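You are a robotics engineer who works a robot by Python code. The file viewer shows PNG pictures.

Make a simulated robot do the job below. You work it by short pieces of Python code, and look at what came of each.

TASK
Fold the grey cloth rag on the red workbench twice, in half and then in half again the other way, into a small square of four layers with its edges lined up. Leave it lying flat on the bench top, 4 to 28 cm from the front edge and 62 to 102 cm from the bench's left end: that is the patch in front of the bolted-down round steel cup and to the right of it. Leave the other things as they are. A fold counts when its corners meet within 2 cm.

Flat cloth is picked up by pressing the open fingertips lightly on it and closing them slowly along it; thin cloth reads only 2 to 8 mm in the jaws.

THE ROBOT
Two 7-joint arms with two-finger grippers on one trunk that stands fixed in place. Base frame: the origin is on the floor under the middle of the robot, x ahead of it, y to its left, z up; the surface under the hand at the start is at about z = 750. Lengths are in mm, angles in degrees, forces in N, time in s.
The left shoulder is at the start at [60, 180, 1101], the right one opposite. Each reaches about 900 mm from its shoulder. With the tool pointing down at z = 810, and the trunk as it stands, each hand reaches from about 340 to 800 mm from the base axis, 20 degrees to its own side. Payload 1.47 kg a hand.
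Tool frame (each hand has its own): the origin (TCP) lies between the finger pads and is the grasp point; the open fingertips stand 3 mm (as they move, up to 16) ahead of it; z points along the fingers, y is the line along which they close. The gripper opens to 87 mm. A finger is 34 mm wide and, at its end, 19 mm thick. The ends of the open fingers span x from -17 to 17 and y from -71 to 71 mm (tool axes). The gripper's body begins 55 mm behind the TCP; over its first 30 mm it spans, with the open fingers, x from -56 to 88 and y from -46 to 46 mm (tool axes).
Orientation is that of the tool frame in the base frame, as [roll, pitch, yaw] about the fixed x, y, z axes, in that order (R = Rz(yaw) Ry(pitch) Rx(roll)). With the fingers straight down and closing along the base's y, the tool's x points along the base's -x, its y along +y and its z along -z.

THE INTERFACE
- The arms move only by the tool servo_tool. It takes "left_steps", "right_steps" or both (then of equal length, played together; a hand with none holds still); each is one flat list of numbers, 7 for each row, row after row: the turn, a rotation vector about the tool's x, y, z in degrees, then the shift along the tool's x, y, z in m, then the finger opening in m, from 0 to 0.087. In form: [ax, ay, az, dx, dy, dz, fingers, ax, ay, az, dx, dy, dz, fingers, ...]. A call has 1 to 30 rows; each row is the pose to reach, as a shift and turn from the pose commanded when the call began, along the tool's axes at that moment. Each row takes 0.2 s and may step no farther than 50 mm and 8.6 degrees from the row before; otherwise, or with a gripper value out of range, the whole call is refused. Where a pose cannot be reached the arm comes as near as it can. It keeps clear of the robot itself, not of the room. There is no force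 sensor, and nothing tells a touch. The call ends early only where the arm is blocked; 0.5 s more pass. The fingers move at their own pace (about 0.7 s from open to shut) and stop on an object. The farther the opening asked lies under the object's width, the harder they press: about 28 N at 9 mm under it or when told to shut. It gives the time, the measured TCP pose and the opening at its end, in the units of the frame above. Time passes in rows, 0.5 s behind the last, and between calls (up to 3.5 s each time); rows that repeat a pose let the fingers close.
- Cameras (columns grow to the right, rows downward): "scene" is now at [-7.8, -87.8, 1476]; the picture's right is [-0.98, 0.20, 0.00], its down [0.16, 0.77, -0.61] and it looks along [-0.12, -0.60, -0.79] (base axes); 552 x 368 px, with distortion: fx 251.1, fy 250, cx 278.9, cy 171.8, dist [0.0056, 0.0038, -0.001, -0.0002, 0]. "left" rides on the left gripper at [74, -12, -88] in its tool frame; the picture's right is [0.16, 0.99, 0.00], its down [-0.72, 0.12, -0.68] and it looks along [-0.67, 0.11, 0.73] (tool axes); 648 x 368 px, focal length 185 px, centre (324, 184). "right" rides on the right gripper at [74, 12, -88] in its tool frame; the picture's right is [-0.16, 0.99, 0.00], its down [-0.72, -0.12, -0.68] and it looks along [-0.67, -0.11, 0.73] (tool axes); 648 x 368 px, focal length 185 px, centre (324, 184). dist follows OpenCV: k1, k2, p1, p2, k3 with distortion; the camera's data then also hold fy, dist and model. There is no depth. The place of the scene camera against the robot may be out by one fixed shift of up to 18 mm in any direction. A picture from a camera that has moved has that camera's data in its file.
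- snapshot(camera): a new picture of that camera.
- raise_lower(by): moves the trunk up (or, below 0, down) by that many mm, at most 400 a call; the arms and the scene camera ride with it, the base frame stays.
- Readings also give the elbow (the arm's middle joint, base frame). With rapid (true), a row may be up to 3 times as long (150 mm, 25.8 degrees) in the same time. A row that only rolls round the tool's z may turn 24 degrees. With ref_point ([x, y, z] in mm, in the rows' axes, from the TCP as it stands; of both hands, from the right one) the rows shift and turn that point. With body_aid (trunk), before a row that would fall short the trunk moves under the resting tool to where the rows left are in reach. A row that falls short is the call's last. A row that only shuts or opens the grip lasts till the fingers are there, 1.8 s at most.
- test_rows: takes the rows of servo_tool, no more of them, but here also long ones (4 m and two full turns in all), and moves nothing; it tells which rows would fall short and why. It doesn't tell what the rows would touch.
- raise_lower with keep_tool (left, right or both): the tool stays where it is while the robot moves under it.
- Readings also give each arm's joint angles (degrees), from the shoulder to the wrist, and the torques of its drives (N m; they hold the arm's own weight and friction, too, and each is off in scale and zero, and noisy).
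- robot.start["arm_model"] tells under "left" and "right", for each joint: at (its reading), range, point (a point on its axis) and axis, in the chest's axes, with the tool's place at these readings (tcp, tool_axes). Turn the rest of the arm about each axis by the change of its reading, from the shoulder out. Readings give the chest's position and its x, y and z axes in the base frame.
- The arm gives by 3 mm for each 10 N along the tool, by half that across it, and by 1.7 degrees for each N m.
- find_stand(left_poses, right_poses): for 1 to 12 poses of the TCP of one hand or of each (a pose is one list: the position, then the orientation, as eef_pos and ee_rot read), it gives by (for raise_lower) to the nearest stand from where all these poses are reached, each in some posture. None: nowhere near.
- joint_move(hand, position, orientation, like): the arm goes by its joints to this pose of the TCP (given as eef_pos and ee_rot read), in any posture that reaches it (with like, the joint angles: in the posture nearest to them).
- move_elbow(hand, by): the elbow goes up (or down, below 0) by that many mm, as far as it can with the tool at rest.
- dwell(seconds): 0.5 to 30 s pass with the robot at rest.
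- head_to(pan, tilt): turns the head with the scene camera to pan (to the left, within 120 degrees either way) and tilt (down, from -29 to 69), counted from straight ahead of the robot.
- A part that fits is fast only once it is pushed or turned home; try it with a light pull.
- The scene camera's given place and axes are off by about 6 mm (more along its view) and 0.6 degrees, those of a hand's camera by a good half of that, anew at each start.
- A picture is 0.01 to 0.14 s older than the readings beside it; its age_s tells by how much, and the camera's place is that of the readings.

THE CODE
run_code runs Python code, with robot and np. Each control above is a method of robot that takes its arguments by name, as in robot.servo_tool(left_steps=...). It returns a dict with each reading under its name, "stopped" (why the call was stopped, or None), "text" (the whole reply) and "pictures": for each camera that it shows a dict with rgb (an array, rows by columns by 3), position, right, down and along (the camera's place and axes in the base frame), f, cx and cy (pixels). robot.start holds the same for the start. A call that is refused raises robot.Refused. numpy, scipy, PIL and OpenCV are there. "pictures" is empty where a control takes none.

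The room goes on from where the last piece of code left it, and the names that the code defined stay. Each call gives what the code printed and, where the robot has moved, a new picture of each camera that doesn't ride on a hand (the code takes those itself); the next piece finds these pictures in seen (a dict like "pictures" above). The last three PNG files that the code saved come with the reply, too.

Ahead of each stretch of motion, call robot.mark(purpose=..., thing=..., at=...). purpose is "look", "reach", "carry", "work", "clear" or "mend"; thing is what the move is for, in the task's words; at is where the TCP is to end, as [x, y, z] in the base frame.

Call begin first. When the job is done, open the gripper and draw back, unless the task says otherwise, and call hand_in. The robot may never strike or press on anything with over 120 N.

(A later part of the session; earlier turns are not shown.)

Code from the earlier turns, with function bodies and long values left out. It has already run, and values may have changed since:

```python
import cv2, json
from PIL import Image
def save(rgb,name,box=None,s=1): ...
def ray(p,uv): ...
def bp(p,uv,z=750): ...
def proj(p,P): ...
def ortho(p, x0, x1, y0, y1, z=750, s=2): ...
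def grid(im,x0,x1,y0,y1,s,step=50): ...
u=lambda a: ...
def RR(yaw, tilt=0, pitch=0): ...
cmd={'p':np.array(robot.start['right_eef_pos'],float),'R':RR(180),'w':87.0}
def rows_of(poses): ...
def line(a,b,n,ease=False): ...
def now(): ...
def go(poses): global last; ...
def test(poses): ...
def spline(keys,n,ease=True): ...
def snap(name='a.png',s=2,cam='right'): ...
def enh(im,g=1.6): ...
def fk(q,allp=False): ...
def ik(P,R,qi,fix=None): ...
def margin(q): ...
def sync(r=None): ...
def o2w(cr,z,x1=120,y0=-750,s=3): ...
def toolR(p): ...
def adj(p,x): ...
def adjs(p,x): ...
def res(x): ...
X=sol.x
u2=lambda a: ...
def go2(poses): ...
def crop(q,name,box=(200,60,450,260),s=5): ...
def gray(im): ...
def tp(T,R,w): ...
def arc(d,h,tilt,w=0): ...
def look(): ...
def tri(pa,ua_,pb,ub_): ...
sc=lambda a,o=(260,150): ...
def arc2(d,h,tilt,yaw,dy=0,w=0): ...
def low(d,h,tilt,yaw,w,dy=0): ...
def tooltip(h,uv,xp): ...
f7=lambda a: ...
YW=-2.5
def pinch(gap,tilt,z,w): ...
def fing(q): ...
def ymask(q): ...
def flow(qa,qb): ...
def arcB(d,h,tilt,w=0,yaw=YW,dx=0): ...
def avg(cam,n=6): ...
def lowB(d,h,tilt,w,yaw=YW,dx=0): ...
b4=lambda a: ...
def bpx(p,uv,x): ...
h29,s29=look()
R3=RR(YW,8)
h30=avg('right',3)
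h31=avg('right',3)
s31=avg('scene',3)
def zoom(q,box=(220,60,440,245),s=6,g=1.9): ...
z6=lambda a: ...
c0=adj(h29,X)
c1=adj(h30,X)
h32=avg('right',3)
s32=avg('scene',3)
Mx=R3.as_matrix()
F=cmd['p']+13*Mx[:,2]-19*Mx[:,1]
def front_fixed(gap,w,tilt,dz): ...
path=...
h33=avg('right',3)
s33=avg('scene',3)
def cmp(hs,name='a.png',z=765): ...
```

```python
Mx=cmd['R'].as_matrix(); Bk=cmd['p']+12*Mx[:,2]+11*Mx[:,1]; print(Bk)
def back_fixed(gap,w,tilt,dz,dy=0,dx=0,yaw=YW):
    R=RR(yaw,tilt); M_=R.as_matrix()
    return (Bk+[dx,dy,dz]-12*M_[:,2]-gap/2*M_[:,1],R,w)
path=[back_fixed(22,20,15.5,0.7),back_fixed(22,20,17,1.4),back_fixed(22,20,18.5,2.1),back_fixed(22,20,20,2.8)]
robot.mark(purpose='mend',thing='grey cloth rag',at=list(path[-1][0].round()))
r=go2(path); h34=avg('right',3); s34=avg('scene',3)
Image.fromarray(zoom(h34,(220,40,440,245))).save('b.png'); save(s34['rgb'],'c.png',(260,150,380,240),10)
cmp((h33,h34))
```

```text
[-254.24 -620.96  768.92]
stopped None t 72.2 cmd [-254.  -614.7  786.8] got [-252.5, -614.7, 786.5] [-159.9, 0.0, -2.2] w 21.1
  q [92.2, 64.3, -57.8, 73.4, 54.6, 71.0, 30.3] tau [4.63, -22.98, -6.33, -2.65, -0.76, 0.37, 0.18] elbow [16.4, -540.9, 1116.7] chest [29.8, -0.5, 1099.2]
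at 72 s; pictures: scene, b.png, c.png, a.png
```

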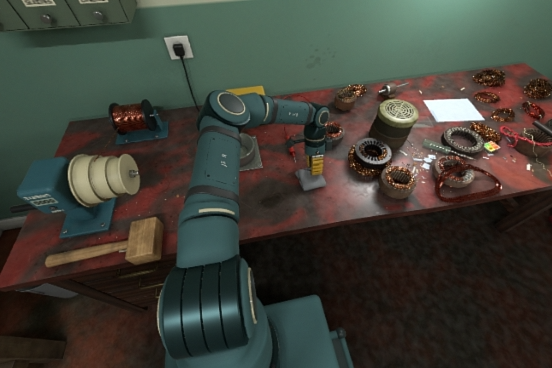

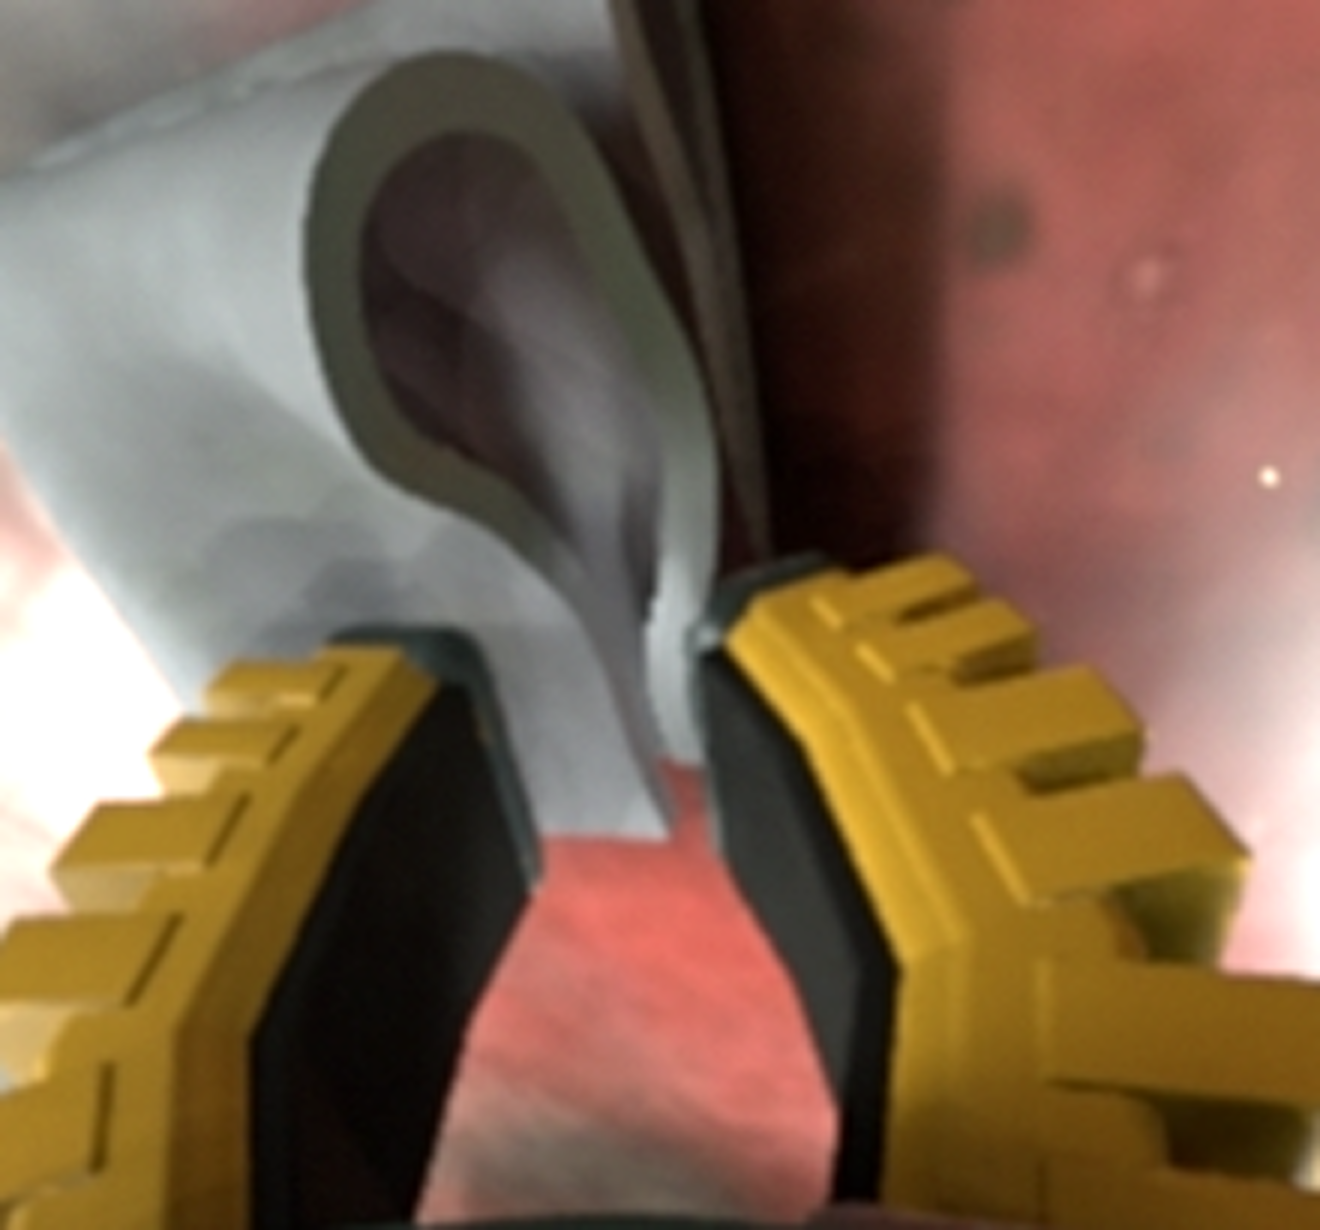

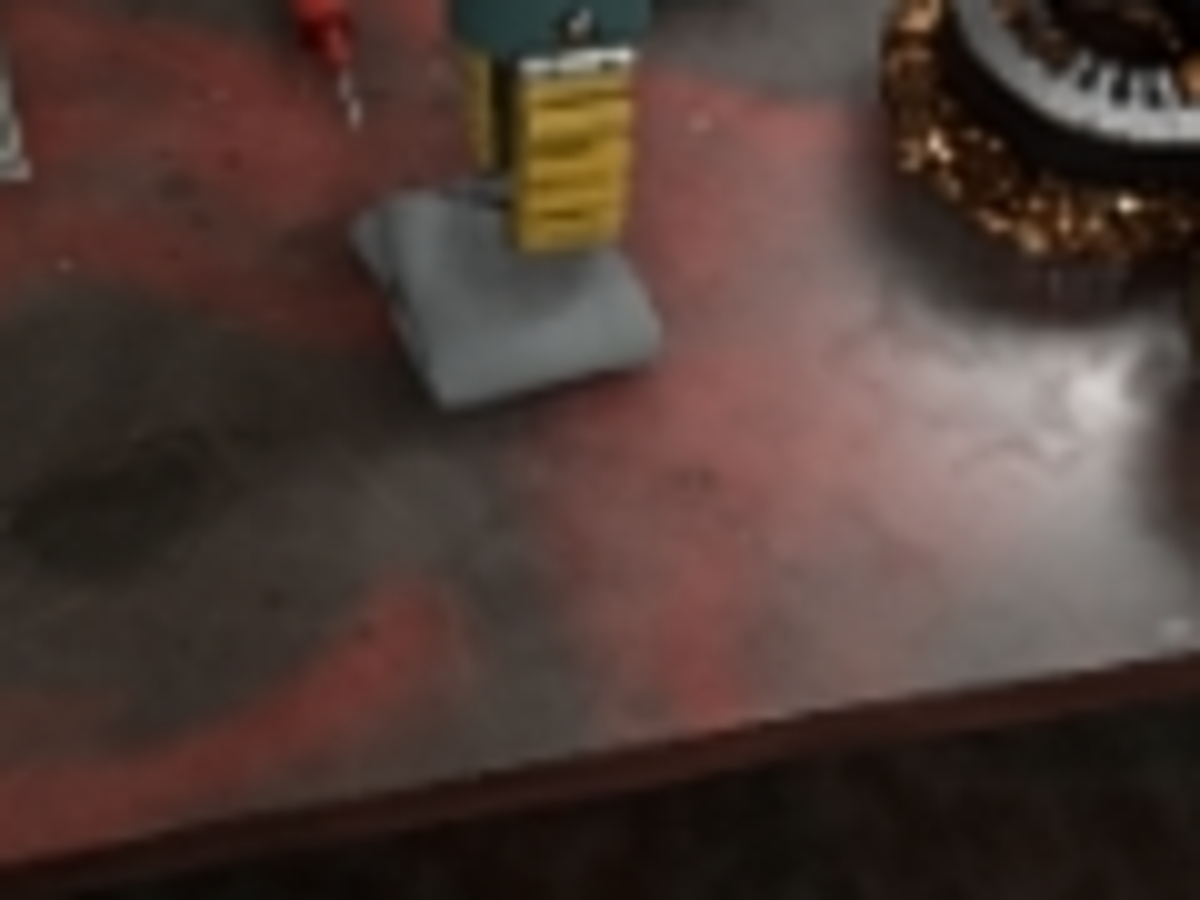

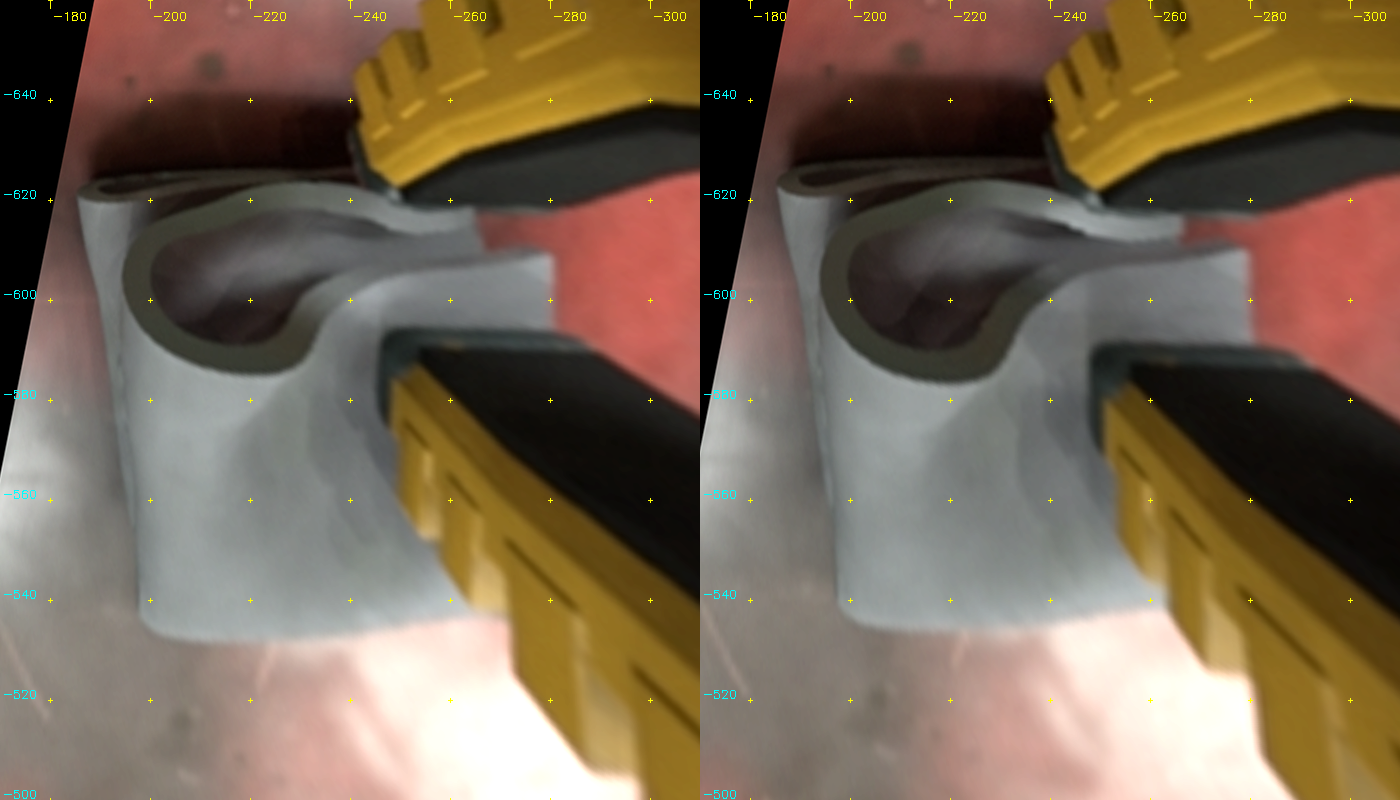

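```python
path=[back_fixed(24,20,20,6,-5),back_fixed(26,25,19,14,-9),back_fixed(26,25,18,26,-10,2,YW+4),back_fixed(26,25,17,36,-8,5,YW+9)]
robot.mark(purpose='mend',thing='grey cloth rag',at=list(path[-1][0].round()))
r=go2(path); h35=avg('right',3); s35=avg('scene',5)
Image.fromarray(zoom(h35,(220,20,440,225))).save('b.png')
Image.fromarray(cv2.resize(enh(s35['rgb'][160:197,288:333],1.8),None,fx=24,fy=24,interpolation=cv2.INTER_LANCZOS4)).save('c.png')
cmp((h34,h35),z=770)
```

```text
stopped None t 73.4 cmd [-250.3 -620.1  820.2] got [-250.5, -620.0, 820.1] [-162.9, 0.2, 6.8] w 26.8
  q [89.1, 59.6, -60.0, 78.4, 53.9, 68.0, 20.3] tau [4.57, -22.41, -6.28, -2.94, -0.81, 0.32, 0.21] elbow [32.0, -542.1, 1143.5] chest [29.4, -0.8, 1097.4]
at 73 s; pictures: scene, b.png, c.png, a.png
```

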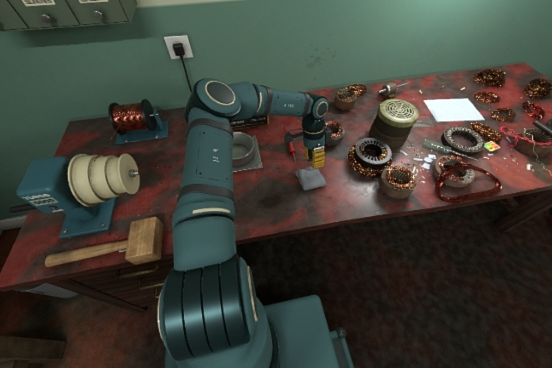

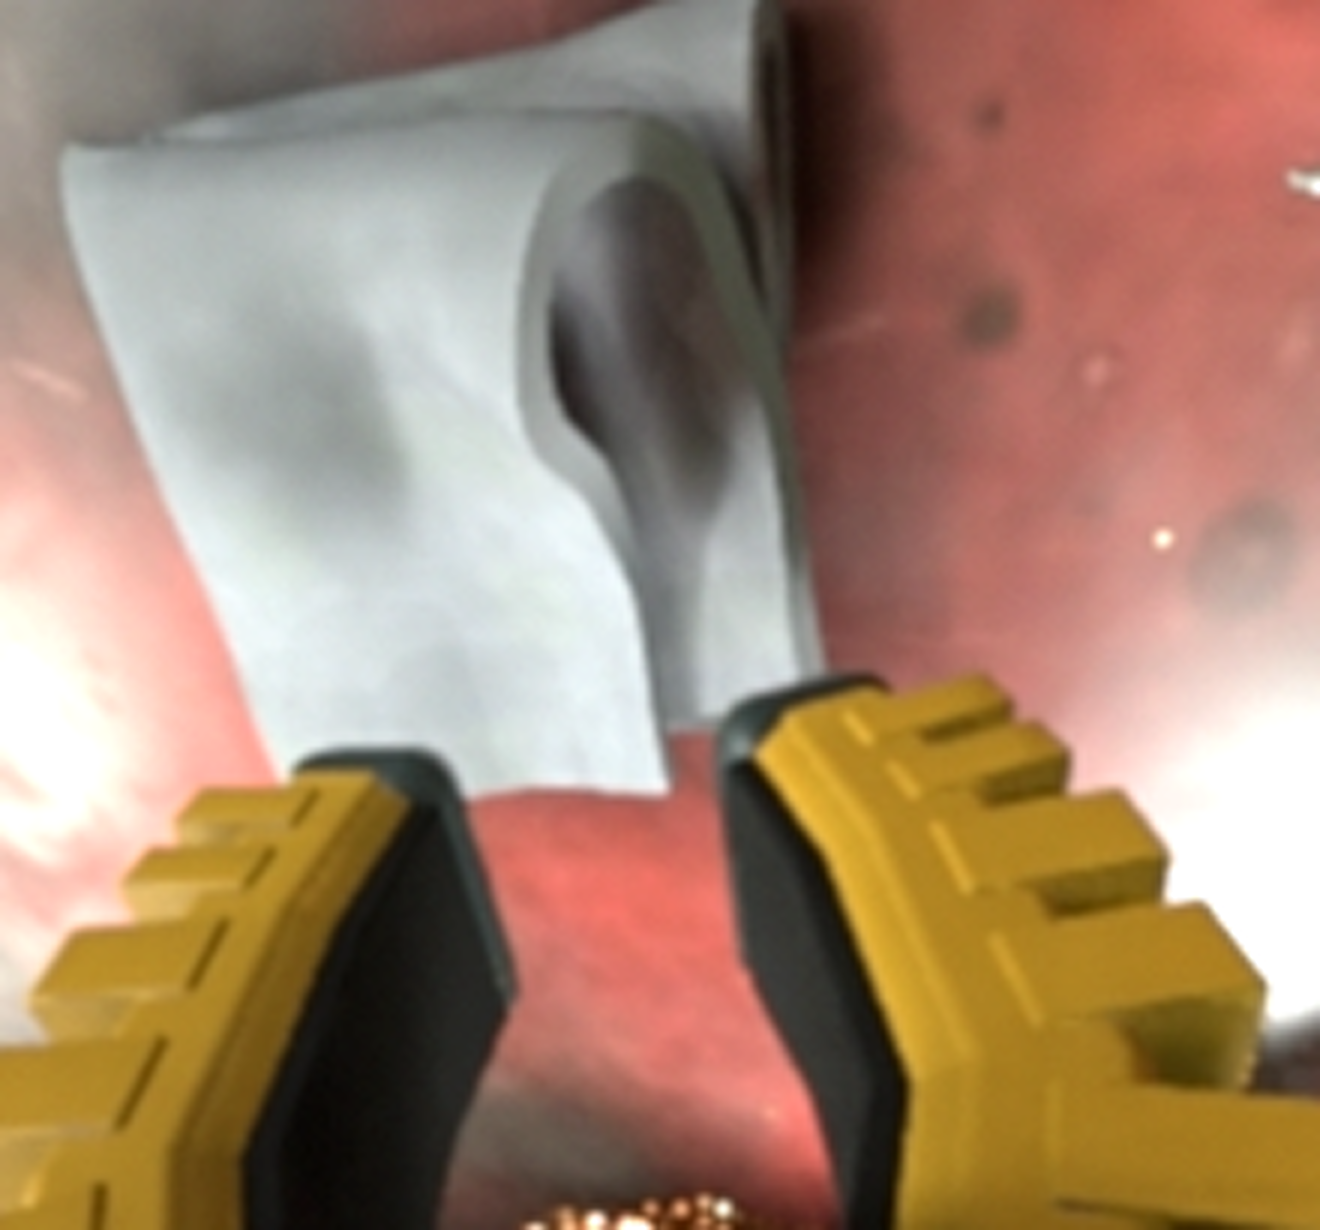

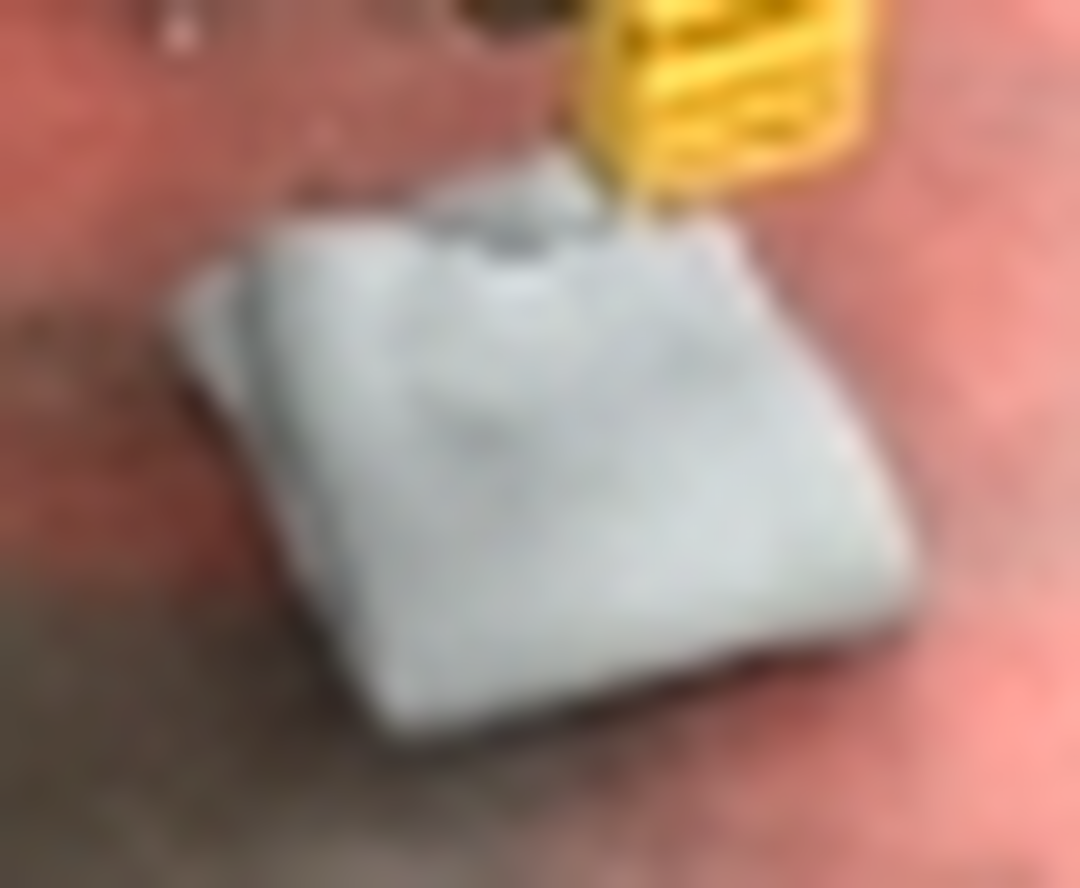

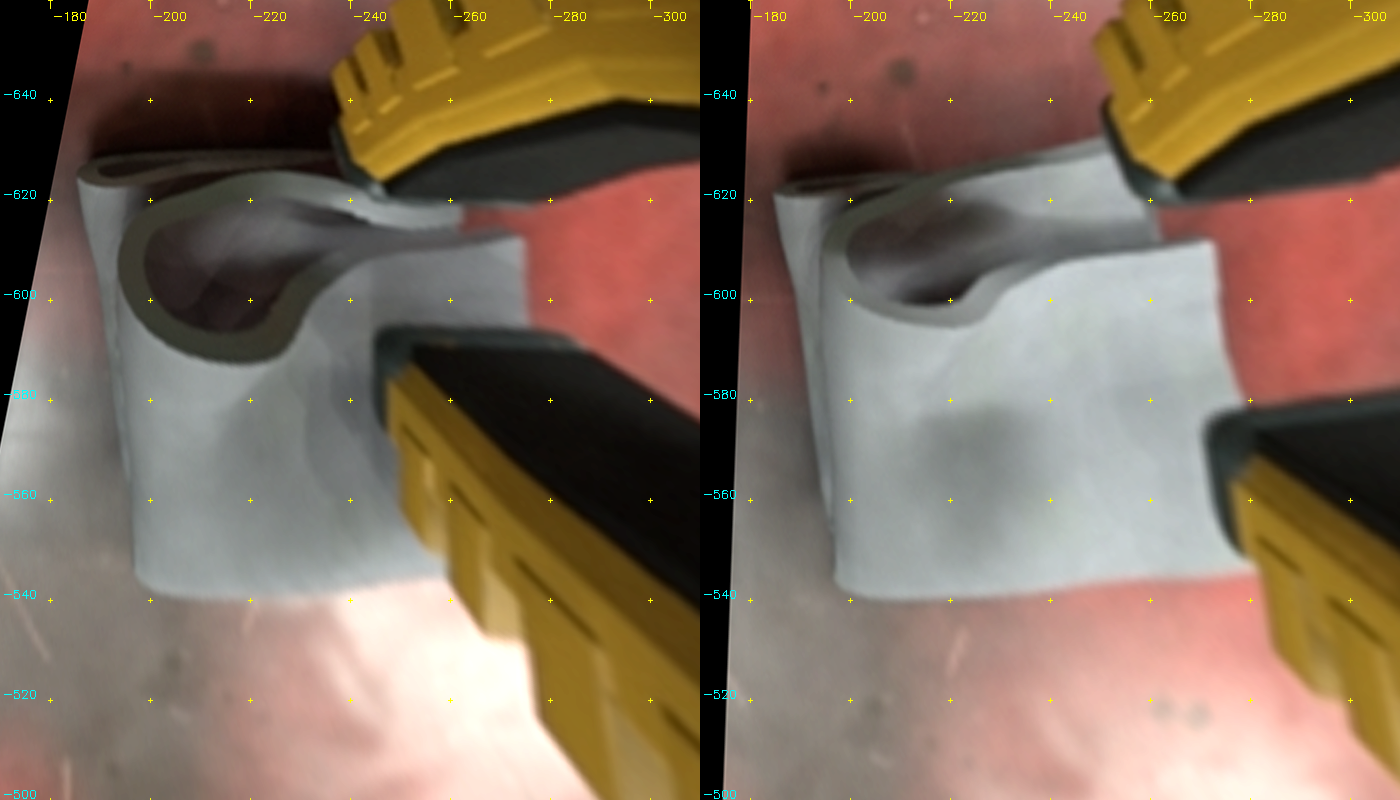

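```python
YW2=14
R4=RR(YW2,10)
P4=np.array([-242,-606,778.5])
path=[([-246,-612,808],RR(10,14),25),([-243,-607,797],RR(13,11),25),([-242,-606,788],R4,25),([-242,-606,782],R4,25),(P4,R4,25)]
test(path)
robot.mark(purpose='mend',thing='grey cloth rag',at=list(P4))
r=go2(path); h36=avg('right',3); s36=avg('scene',3)
Image.fromarray(zoom(h36,(220,40,440,245))).save('b.png'); save(s36['rgb'],'c.png',(260,150,380,240),10)
cmp((h35,h36),z=766)
```

```text
every row is in reach
stopped None t 74.6 cmd [-242.  -606.   778.5] got [-242.6, -606.1, 779.7] [-169.6, -0.2, 13.8] w 26.8
  q [89.3, 58.3, -54.0, 86.6, 60.7, 56.1, 6.4] tau [4.19, -20.98, -5.55, -2.97, -0.41, -0.04, 0.18] elbow [36.5, -542.0, 1148.3] chest [29.7, -0.7, 1097.5]
at 75 s; pictures: scene, b.png, c.png, a.png
```

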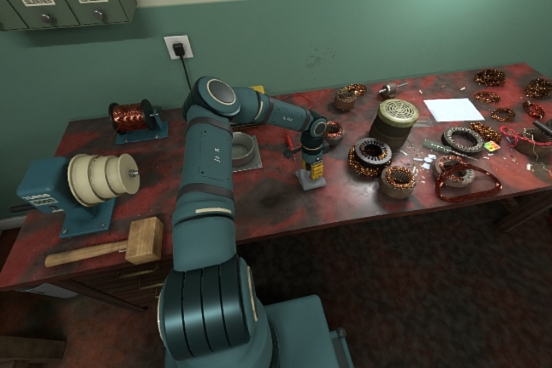

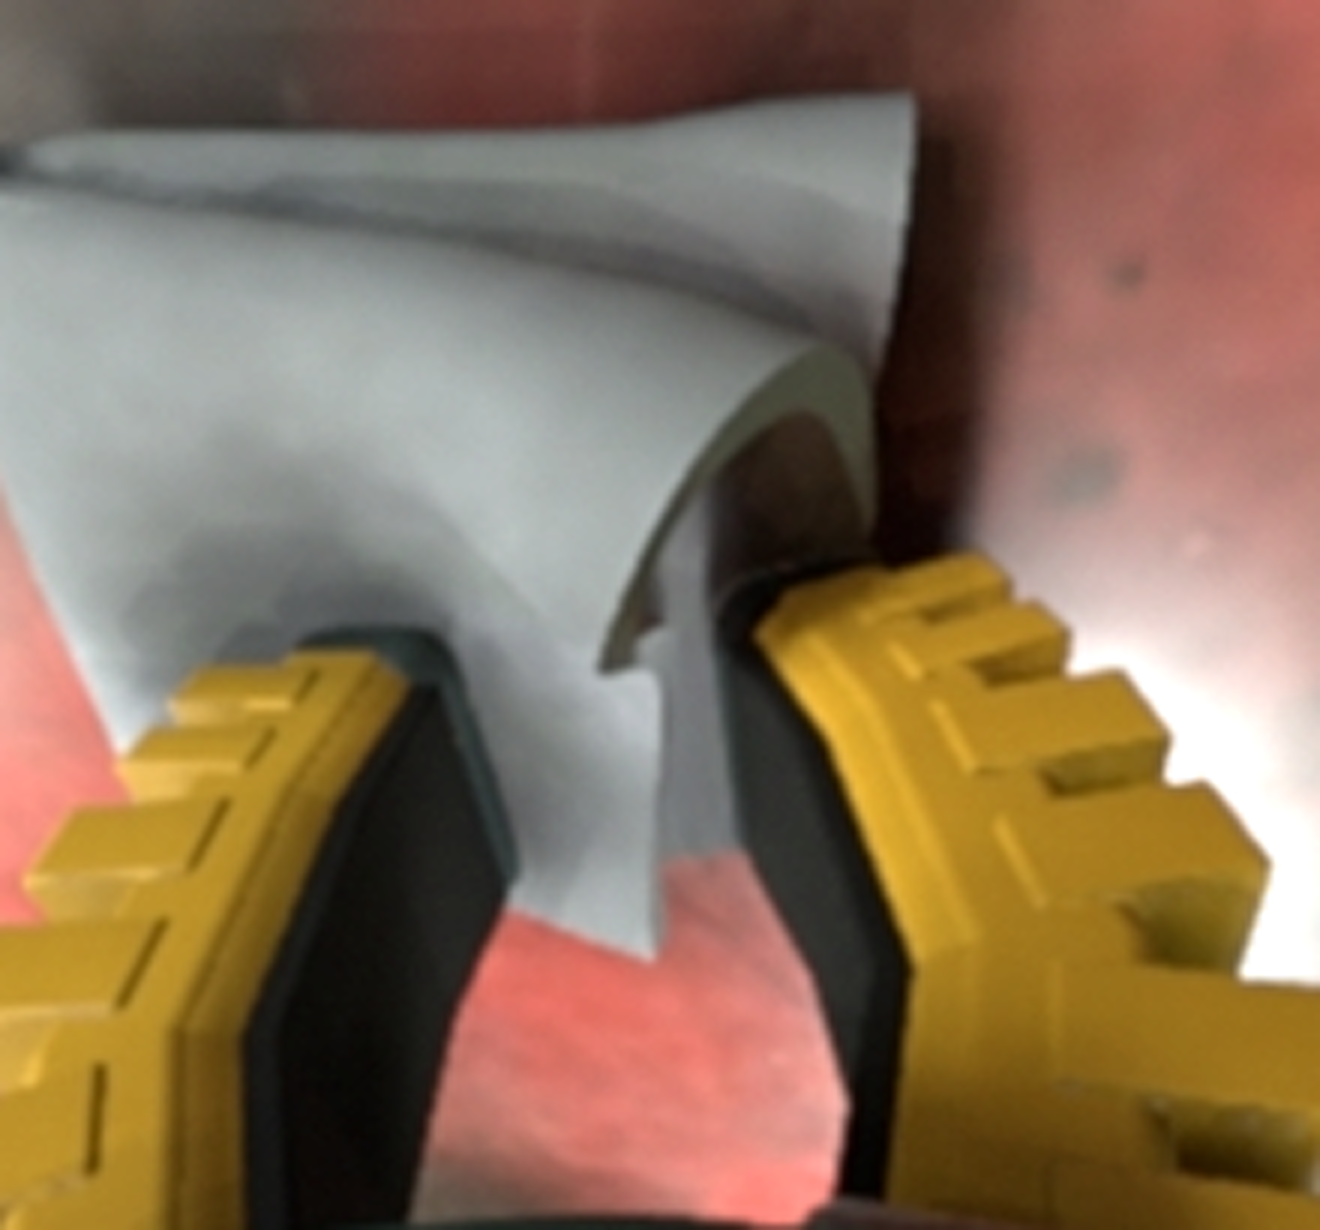

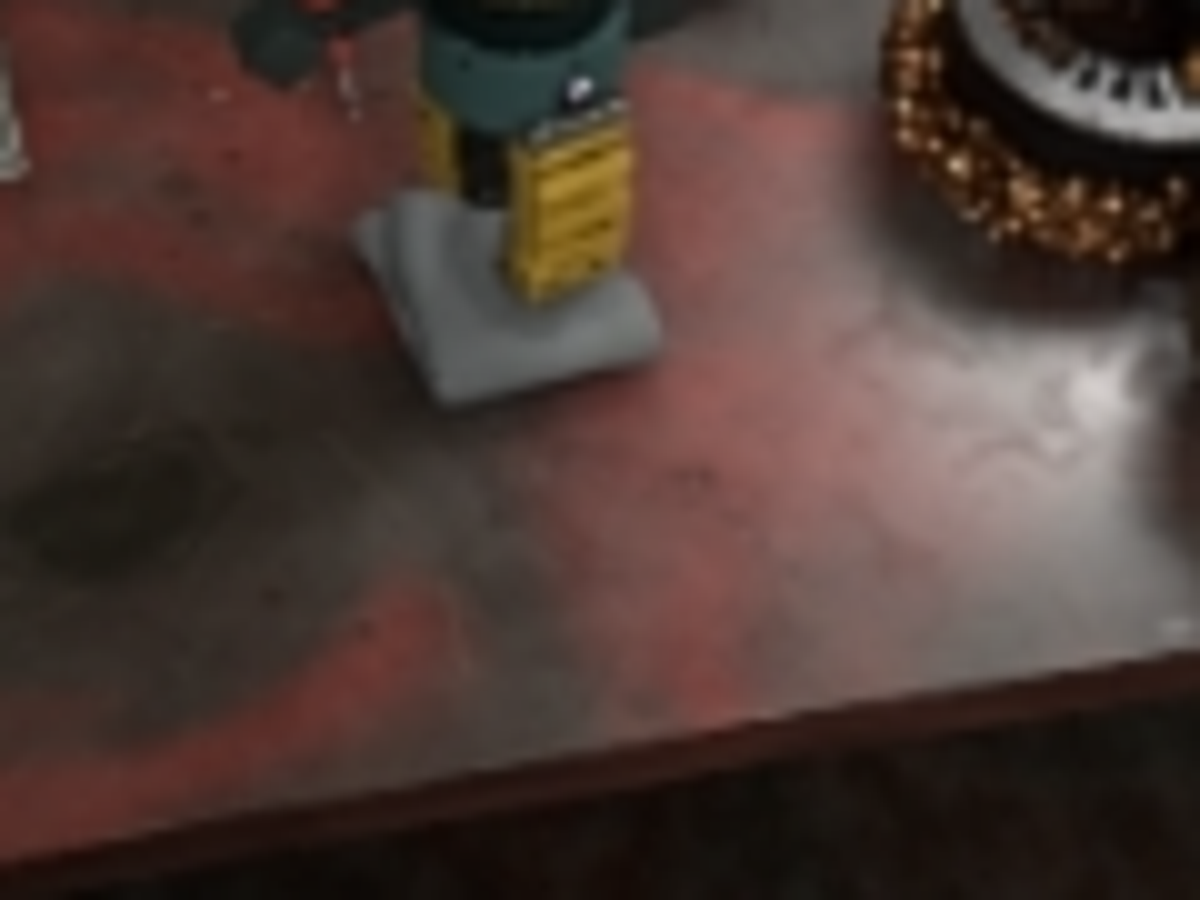

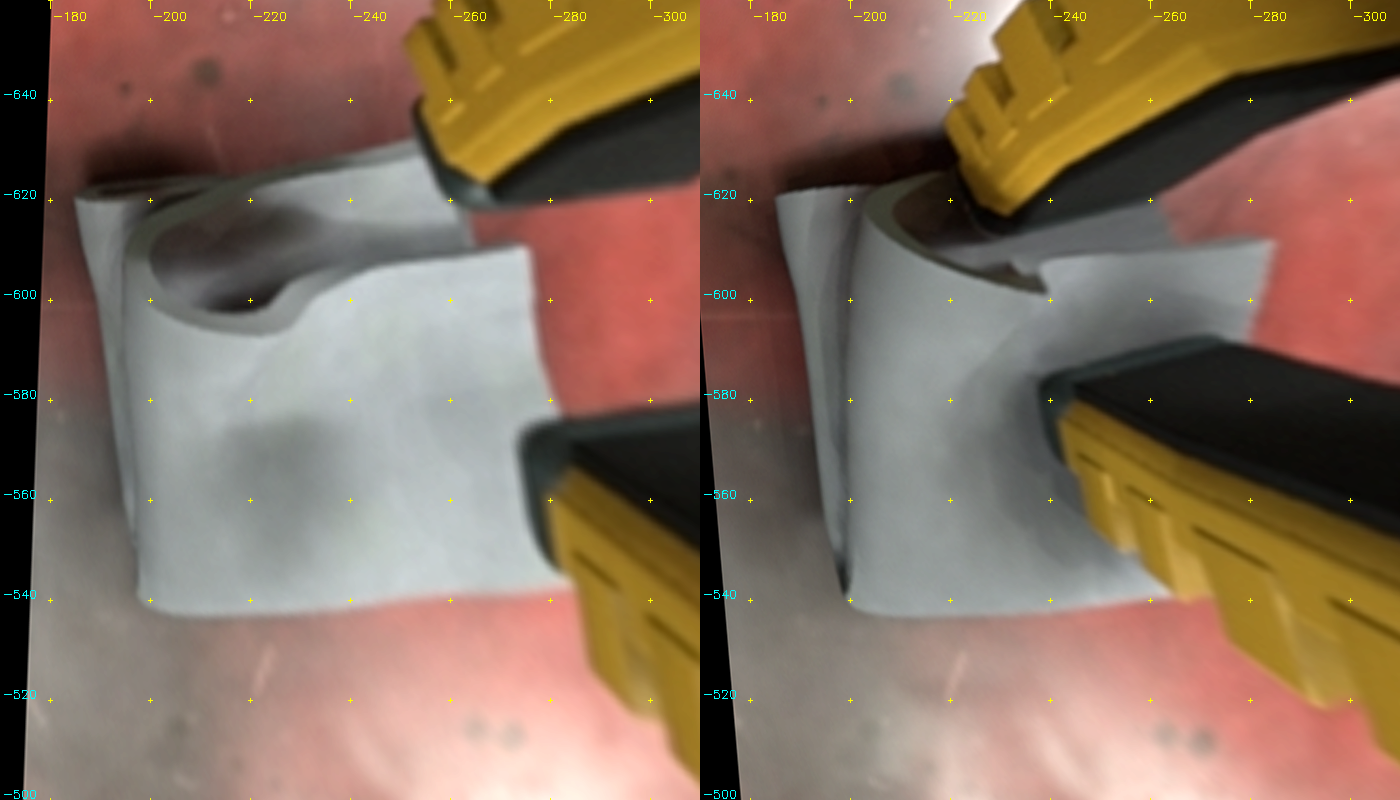

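```python
Mx=R4.as_matrix(); Bk2=P4+14*Mx[:,2]+17*Mx[:,1]
def bf(gap,w,tilt,dz):
    R=RR(YW2,tilt); M_=R.as_matrix()
    return (Bk2+[0,0,dz]-14*M_[:,2]-(gap/2+3.6)*M_[:,1],R,w)
path=[bf(25.5,25,10.5,-1.5),bf(23,21.5,11.5,-1.8),bf(19.5,18,12.5,-1.8),bf(16,14.5,14,-1.8),bf(12.5,11,15.5,-1.8)]
print([p_[0] for p_ in path])
robot.mark(purpose='mend',thing='grey cloth rag',at=list(path[-1][0].round()))
r=go2(path); h37=avg('right',3); s37=avg('scene',3)
Image.fromarray(zoom(h37,(220,40,440,245))).save('b.png'); save(s37['rgb'],'c.png',(260,150,380,240),10)
cmp((h36,h37),z=766)
```

```text
[array([-241.81, -606.76,  777.01]), array([-241.44, -608.24,  776.69]), array([-240.96, -610.18,  776.52]), array([-240.44, -612.25,  776.35]), array([-239.93, -614.31,  776.08])]
stopped None t 76.0 cmd [-239.9 -614.3  776.1] got [-239.9, -613.3, 776.4] [-164.3, -0.1, 14.1] w 13.7
  q [88.3, 61.3, -56.2, 81.5, 56.1, 60.1, 12.6] tau [3.55, -21.38, -5.33, -3.09, -0.46, 0.04, 0.16] elbow [37.9, -538.7, 1132.8] chest [29.8, -0.8, 1097.4]
at 76 s; pictures: scene, b.png, c.png, a.png
```

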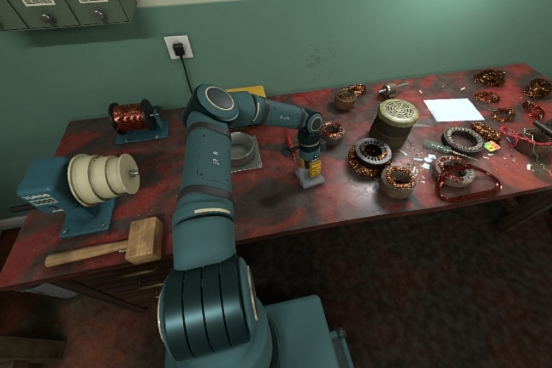

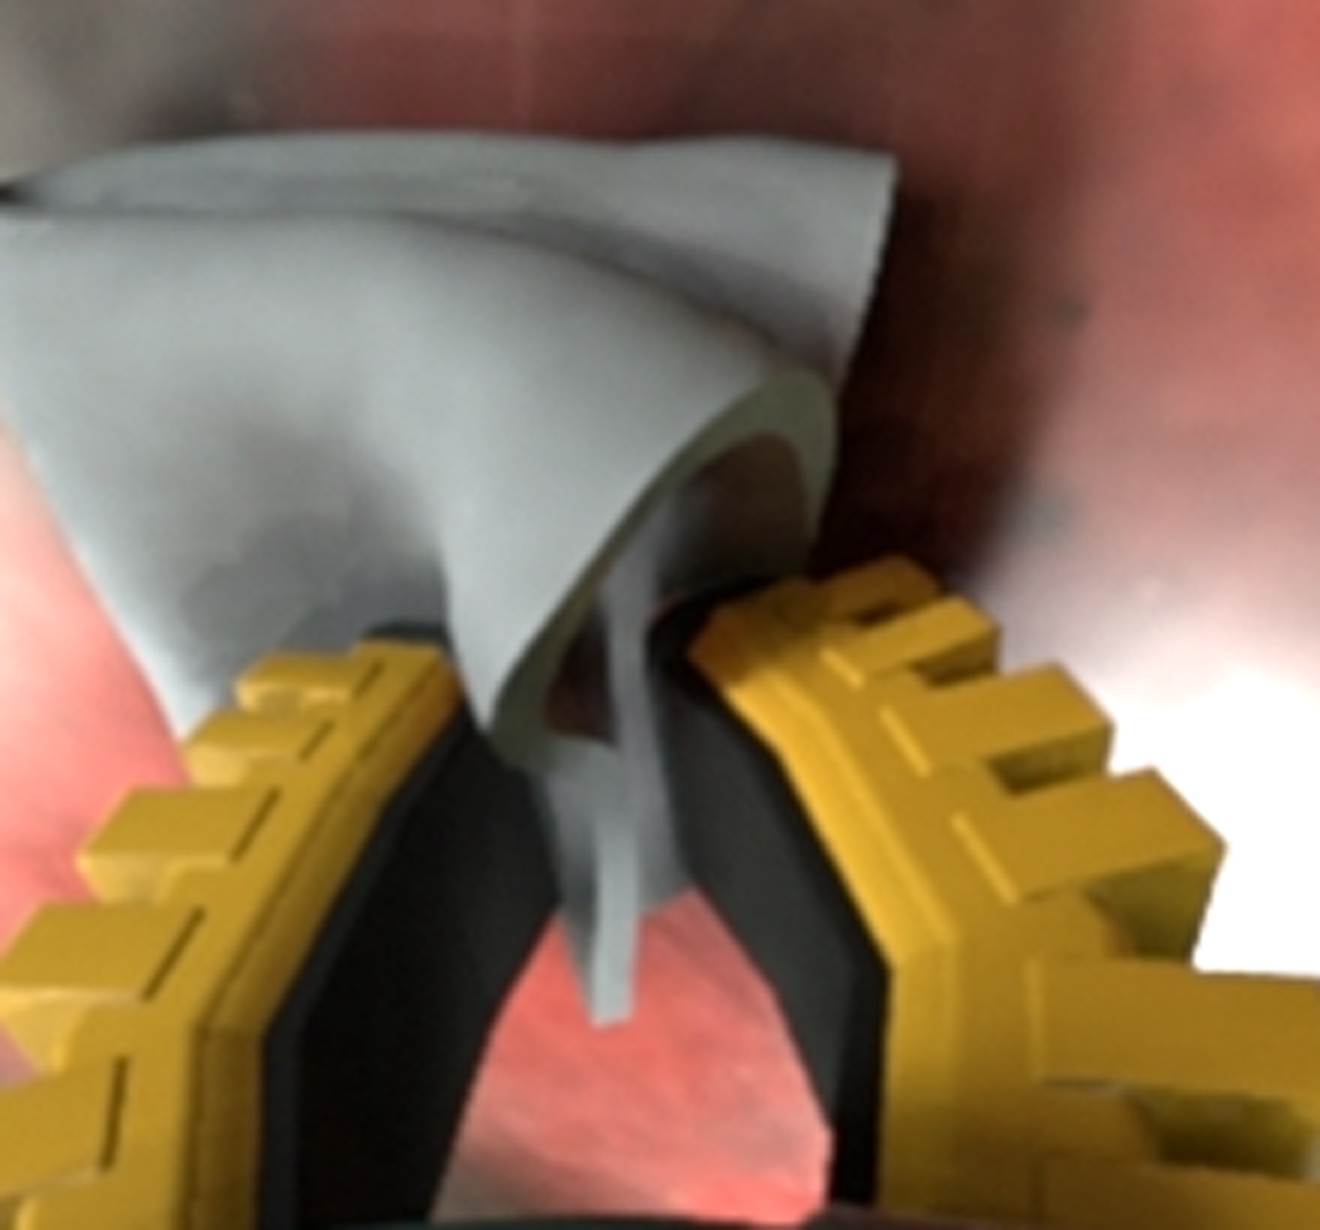

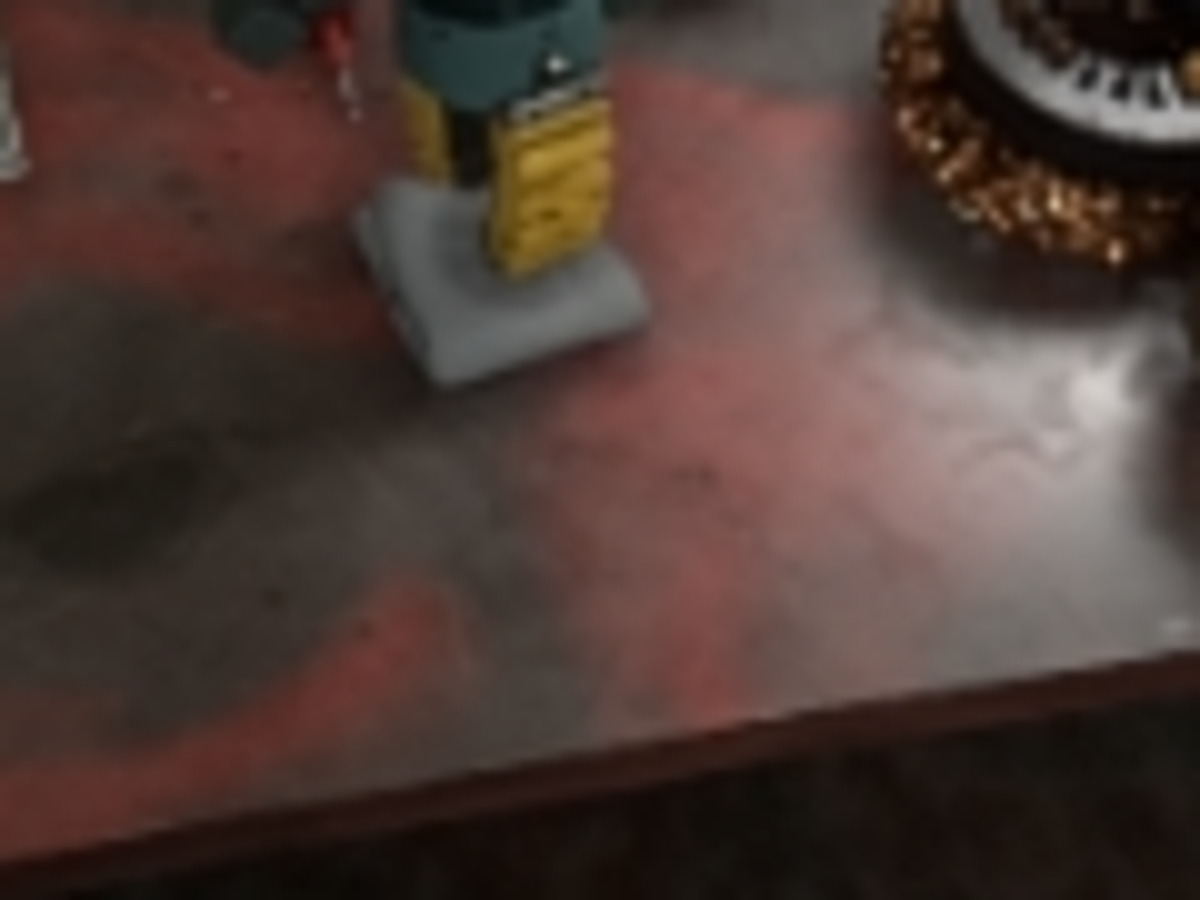

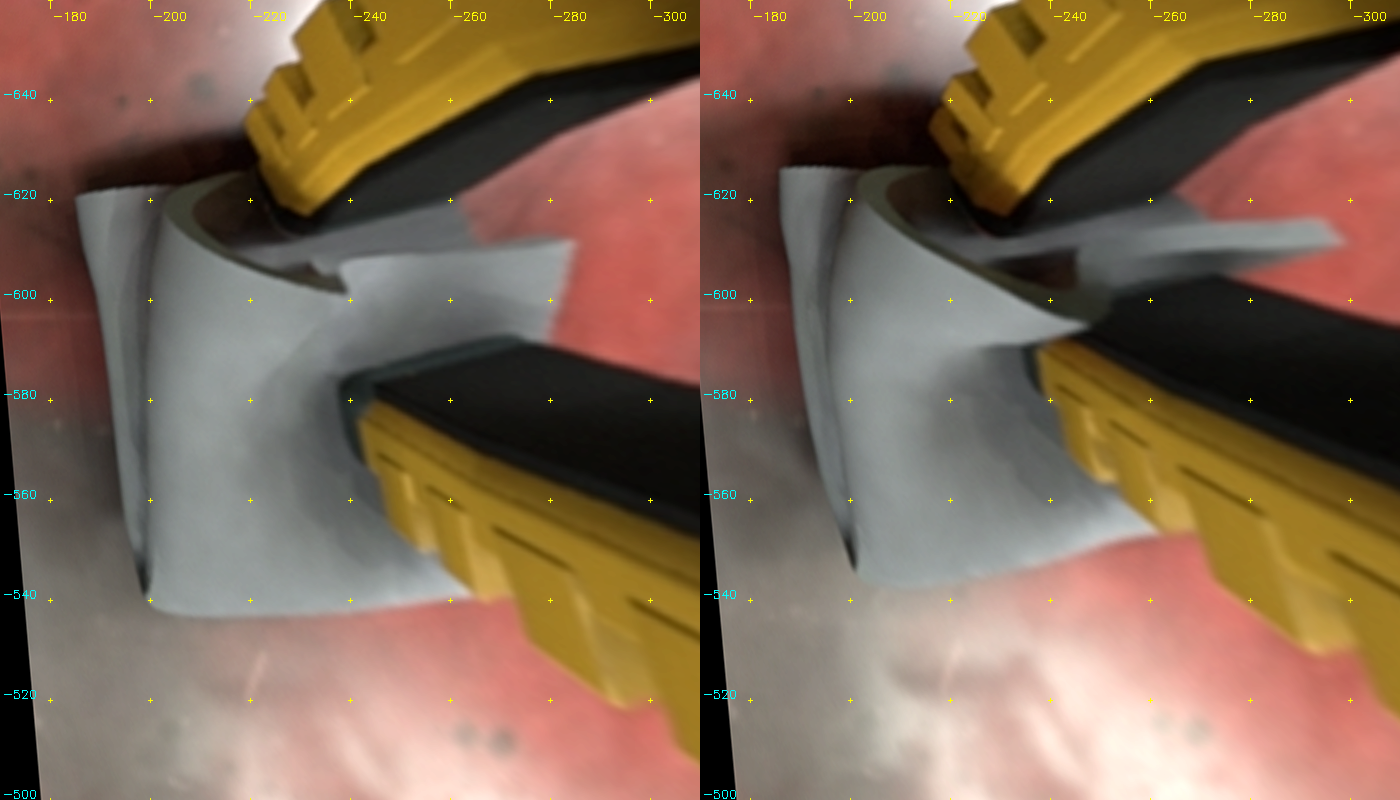

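```python
P5=cmd['p'].copy(); R5=cmd['R']
path=[(P5+[0,0,3],R5,11),(P5+[0,0,6.5],R5,11)]
robot.mark(purpose='mend',thing='grey cloth rag',at=list(path[-1][0].round()))
r=go2(path); h38=avg('right',3); s38=avg('scene',3)
Image.fromarray(np.hstack([zoom(h,(280,90,380,230),8,2.2) for h in (h37,h38)])).save('b.png'); save(s38['rgb'],'c.png',(260,150,380,240),10)
cmp((h37,h38),z=766)
```

```text
stopped None t 76.7 cmd [-239.9 -614.3  782.6] got [-238.7, -613.5, 781.8] [-164.4, -0.1, 14.1] w 13.0
  q [88.0, 60.7, -56.4, 81.9, 55.8, 60.3, 12.5] tau [3.55, -22.88, -6.18, -2.5, -0.7, 0.17, 0.15] elbow [37.7, -545.0, 1136.0] chest [29.6, -0.8, 1097.4]
at 77 s; pictures: scene, b.png, c.png, a.png
```

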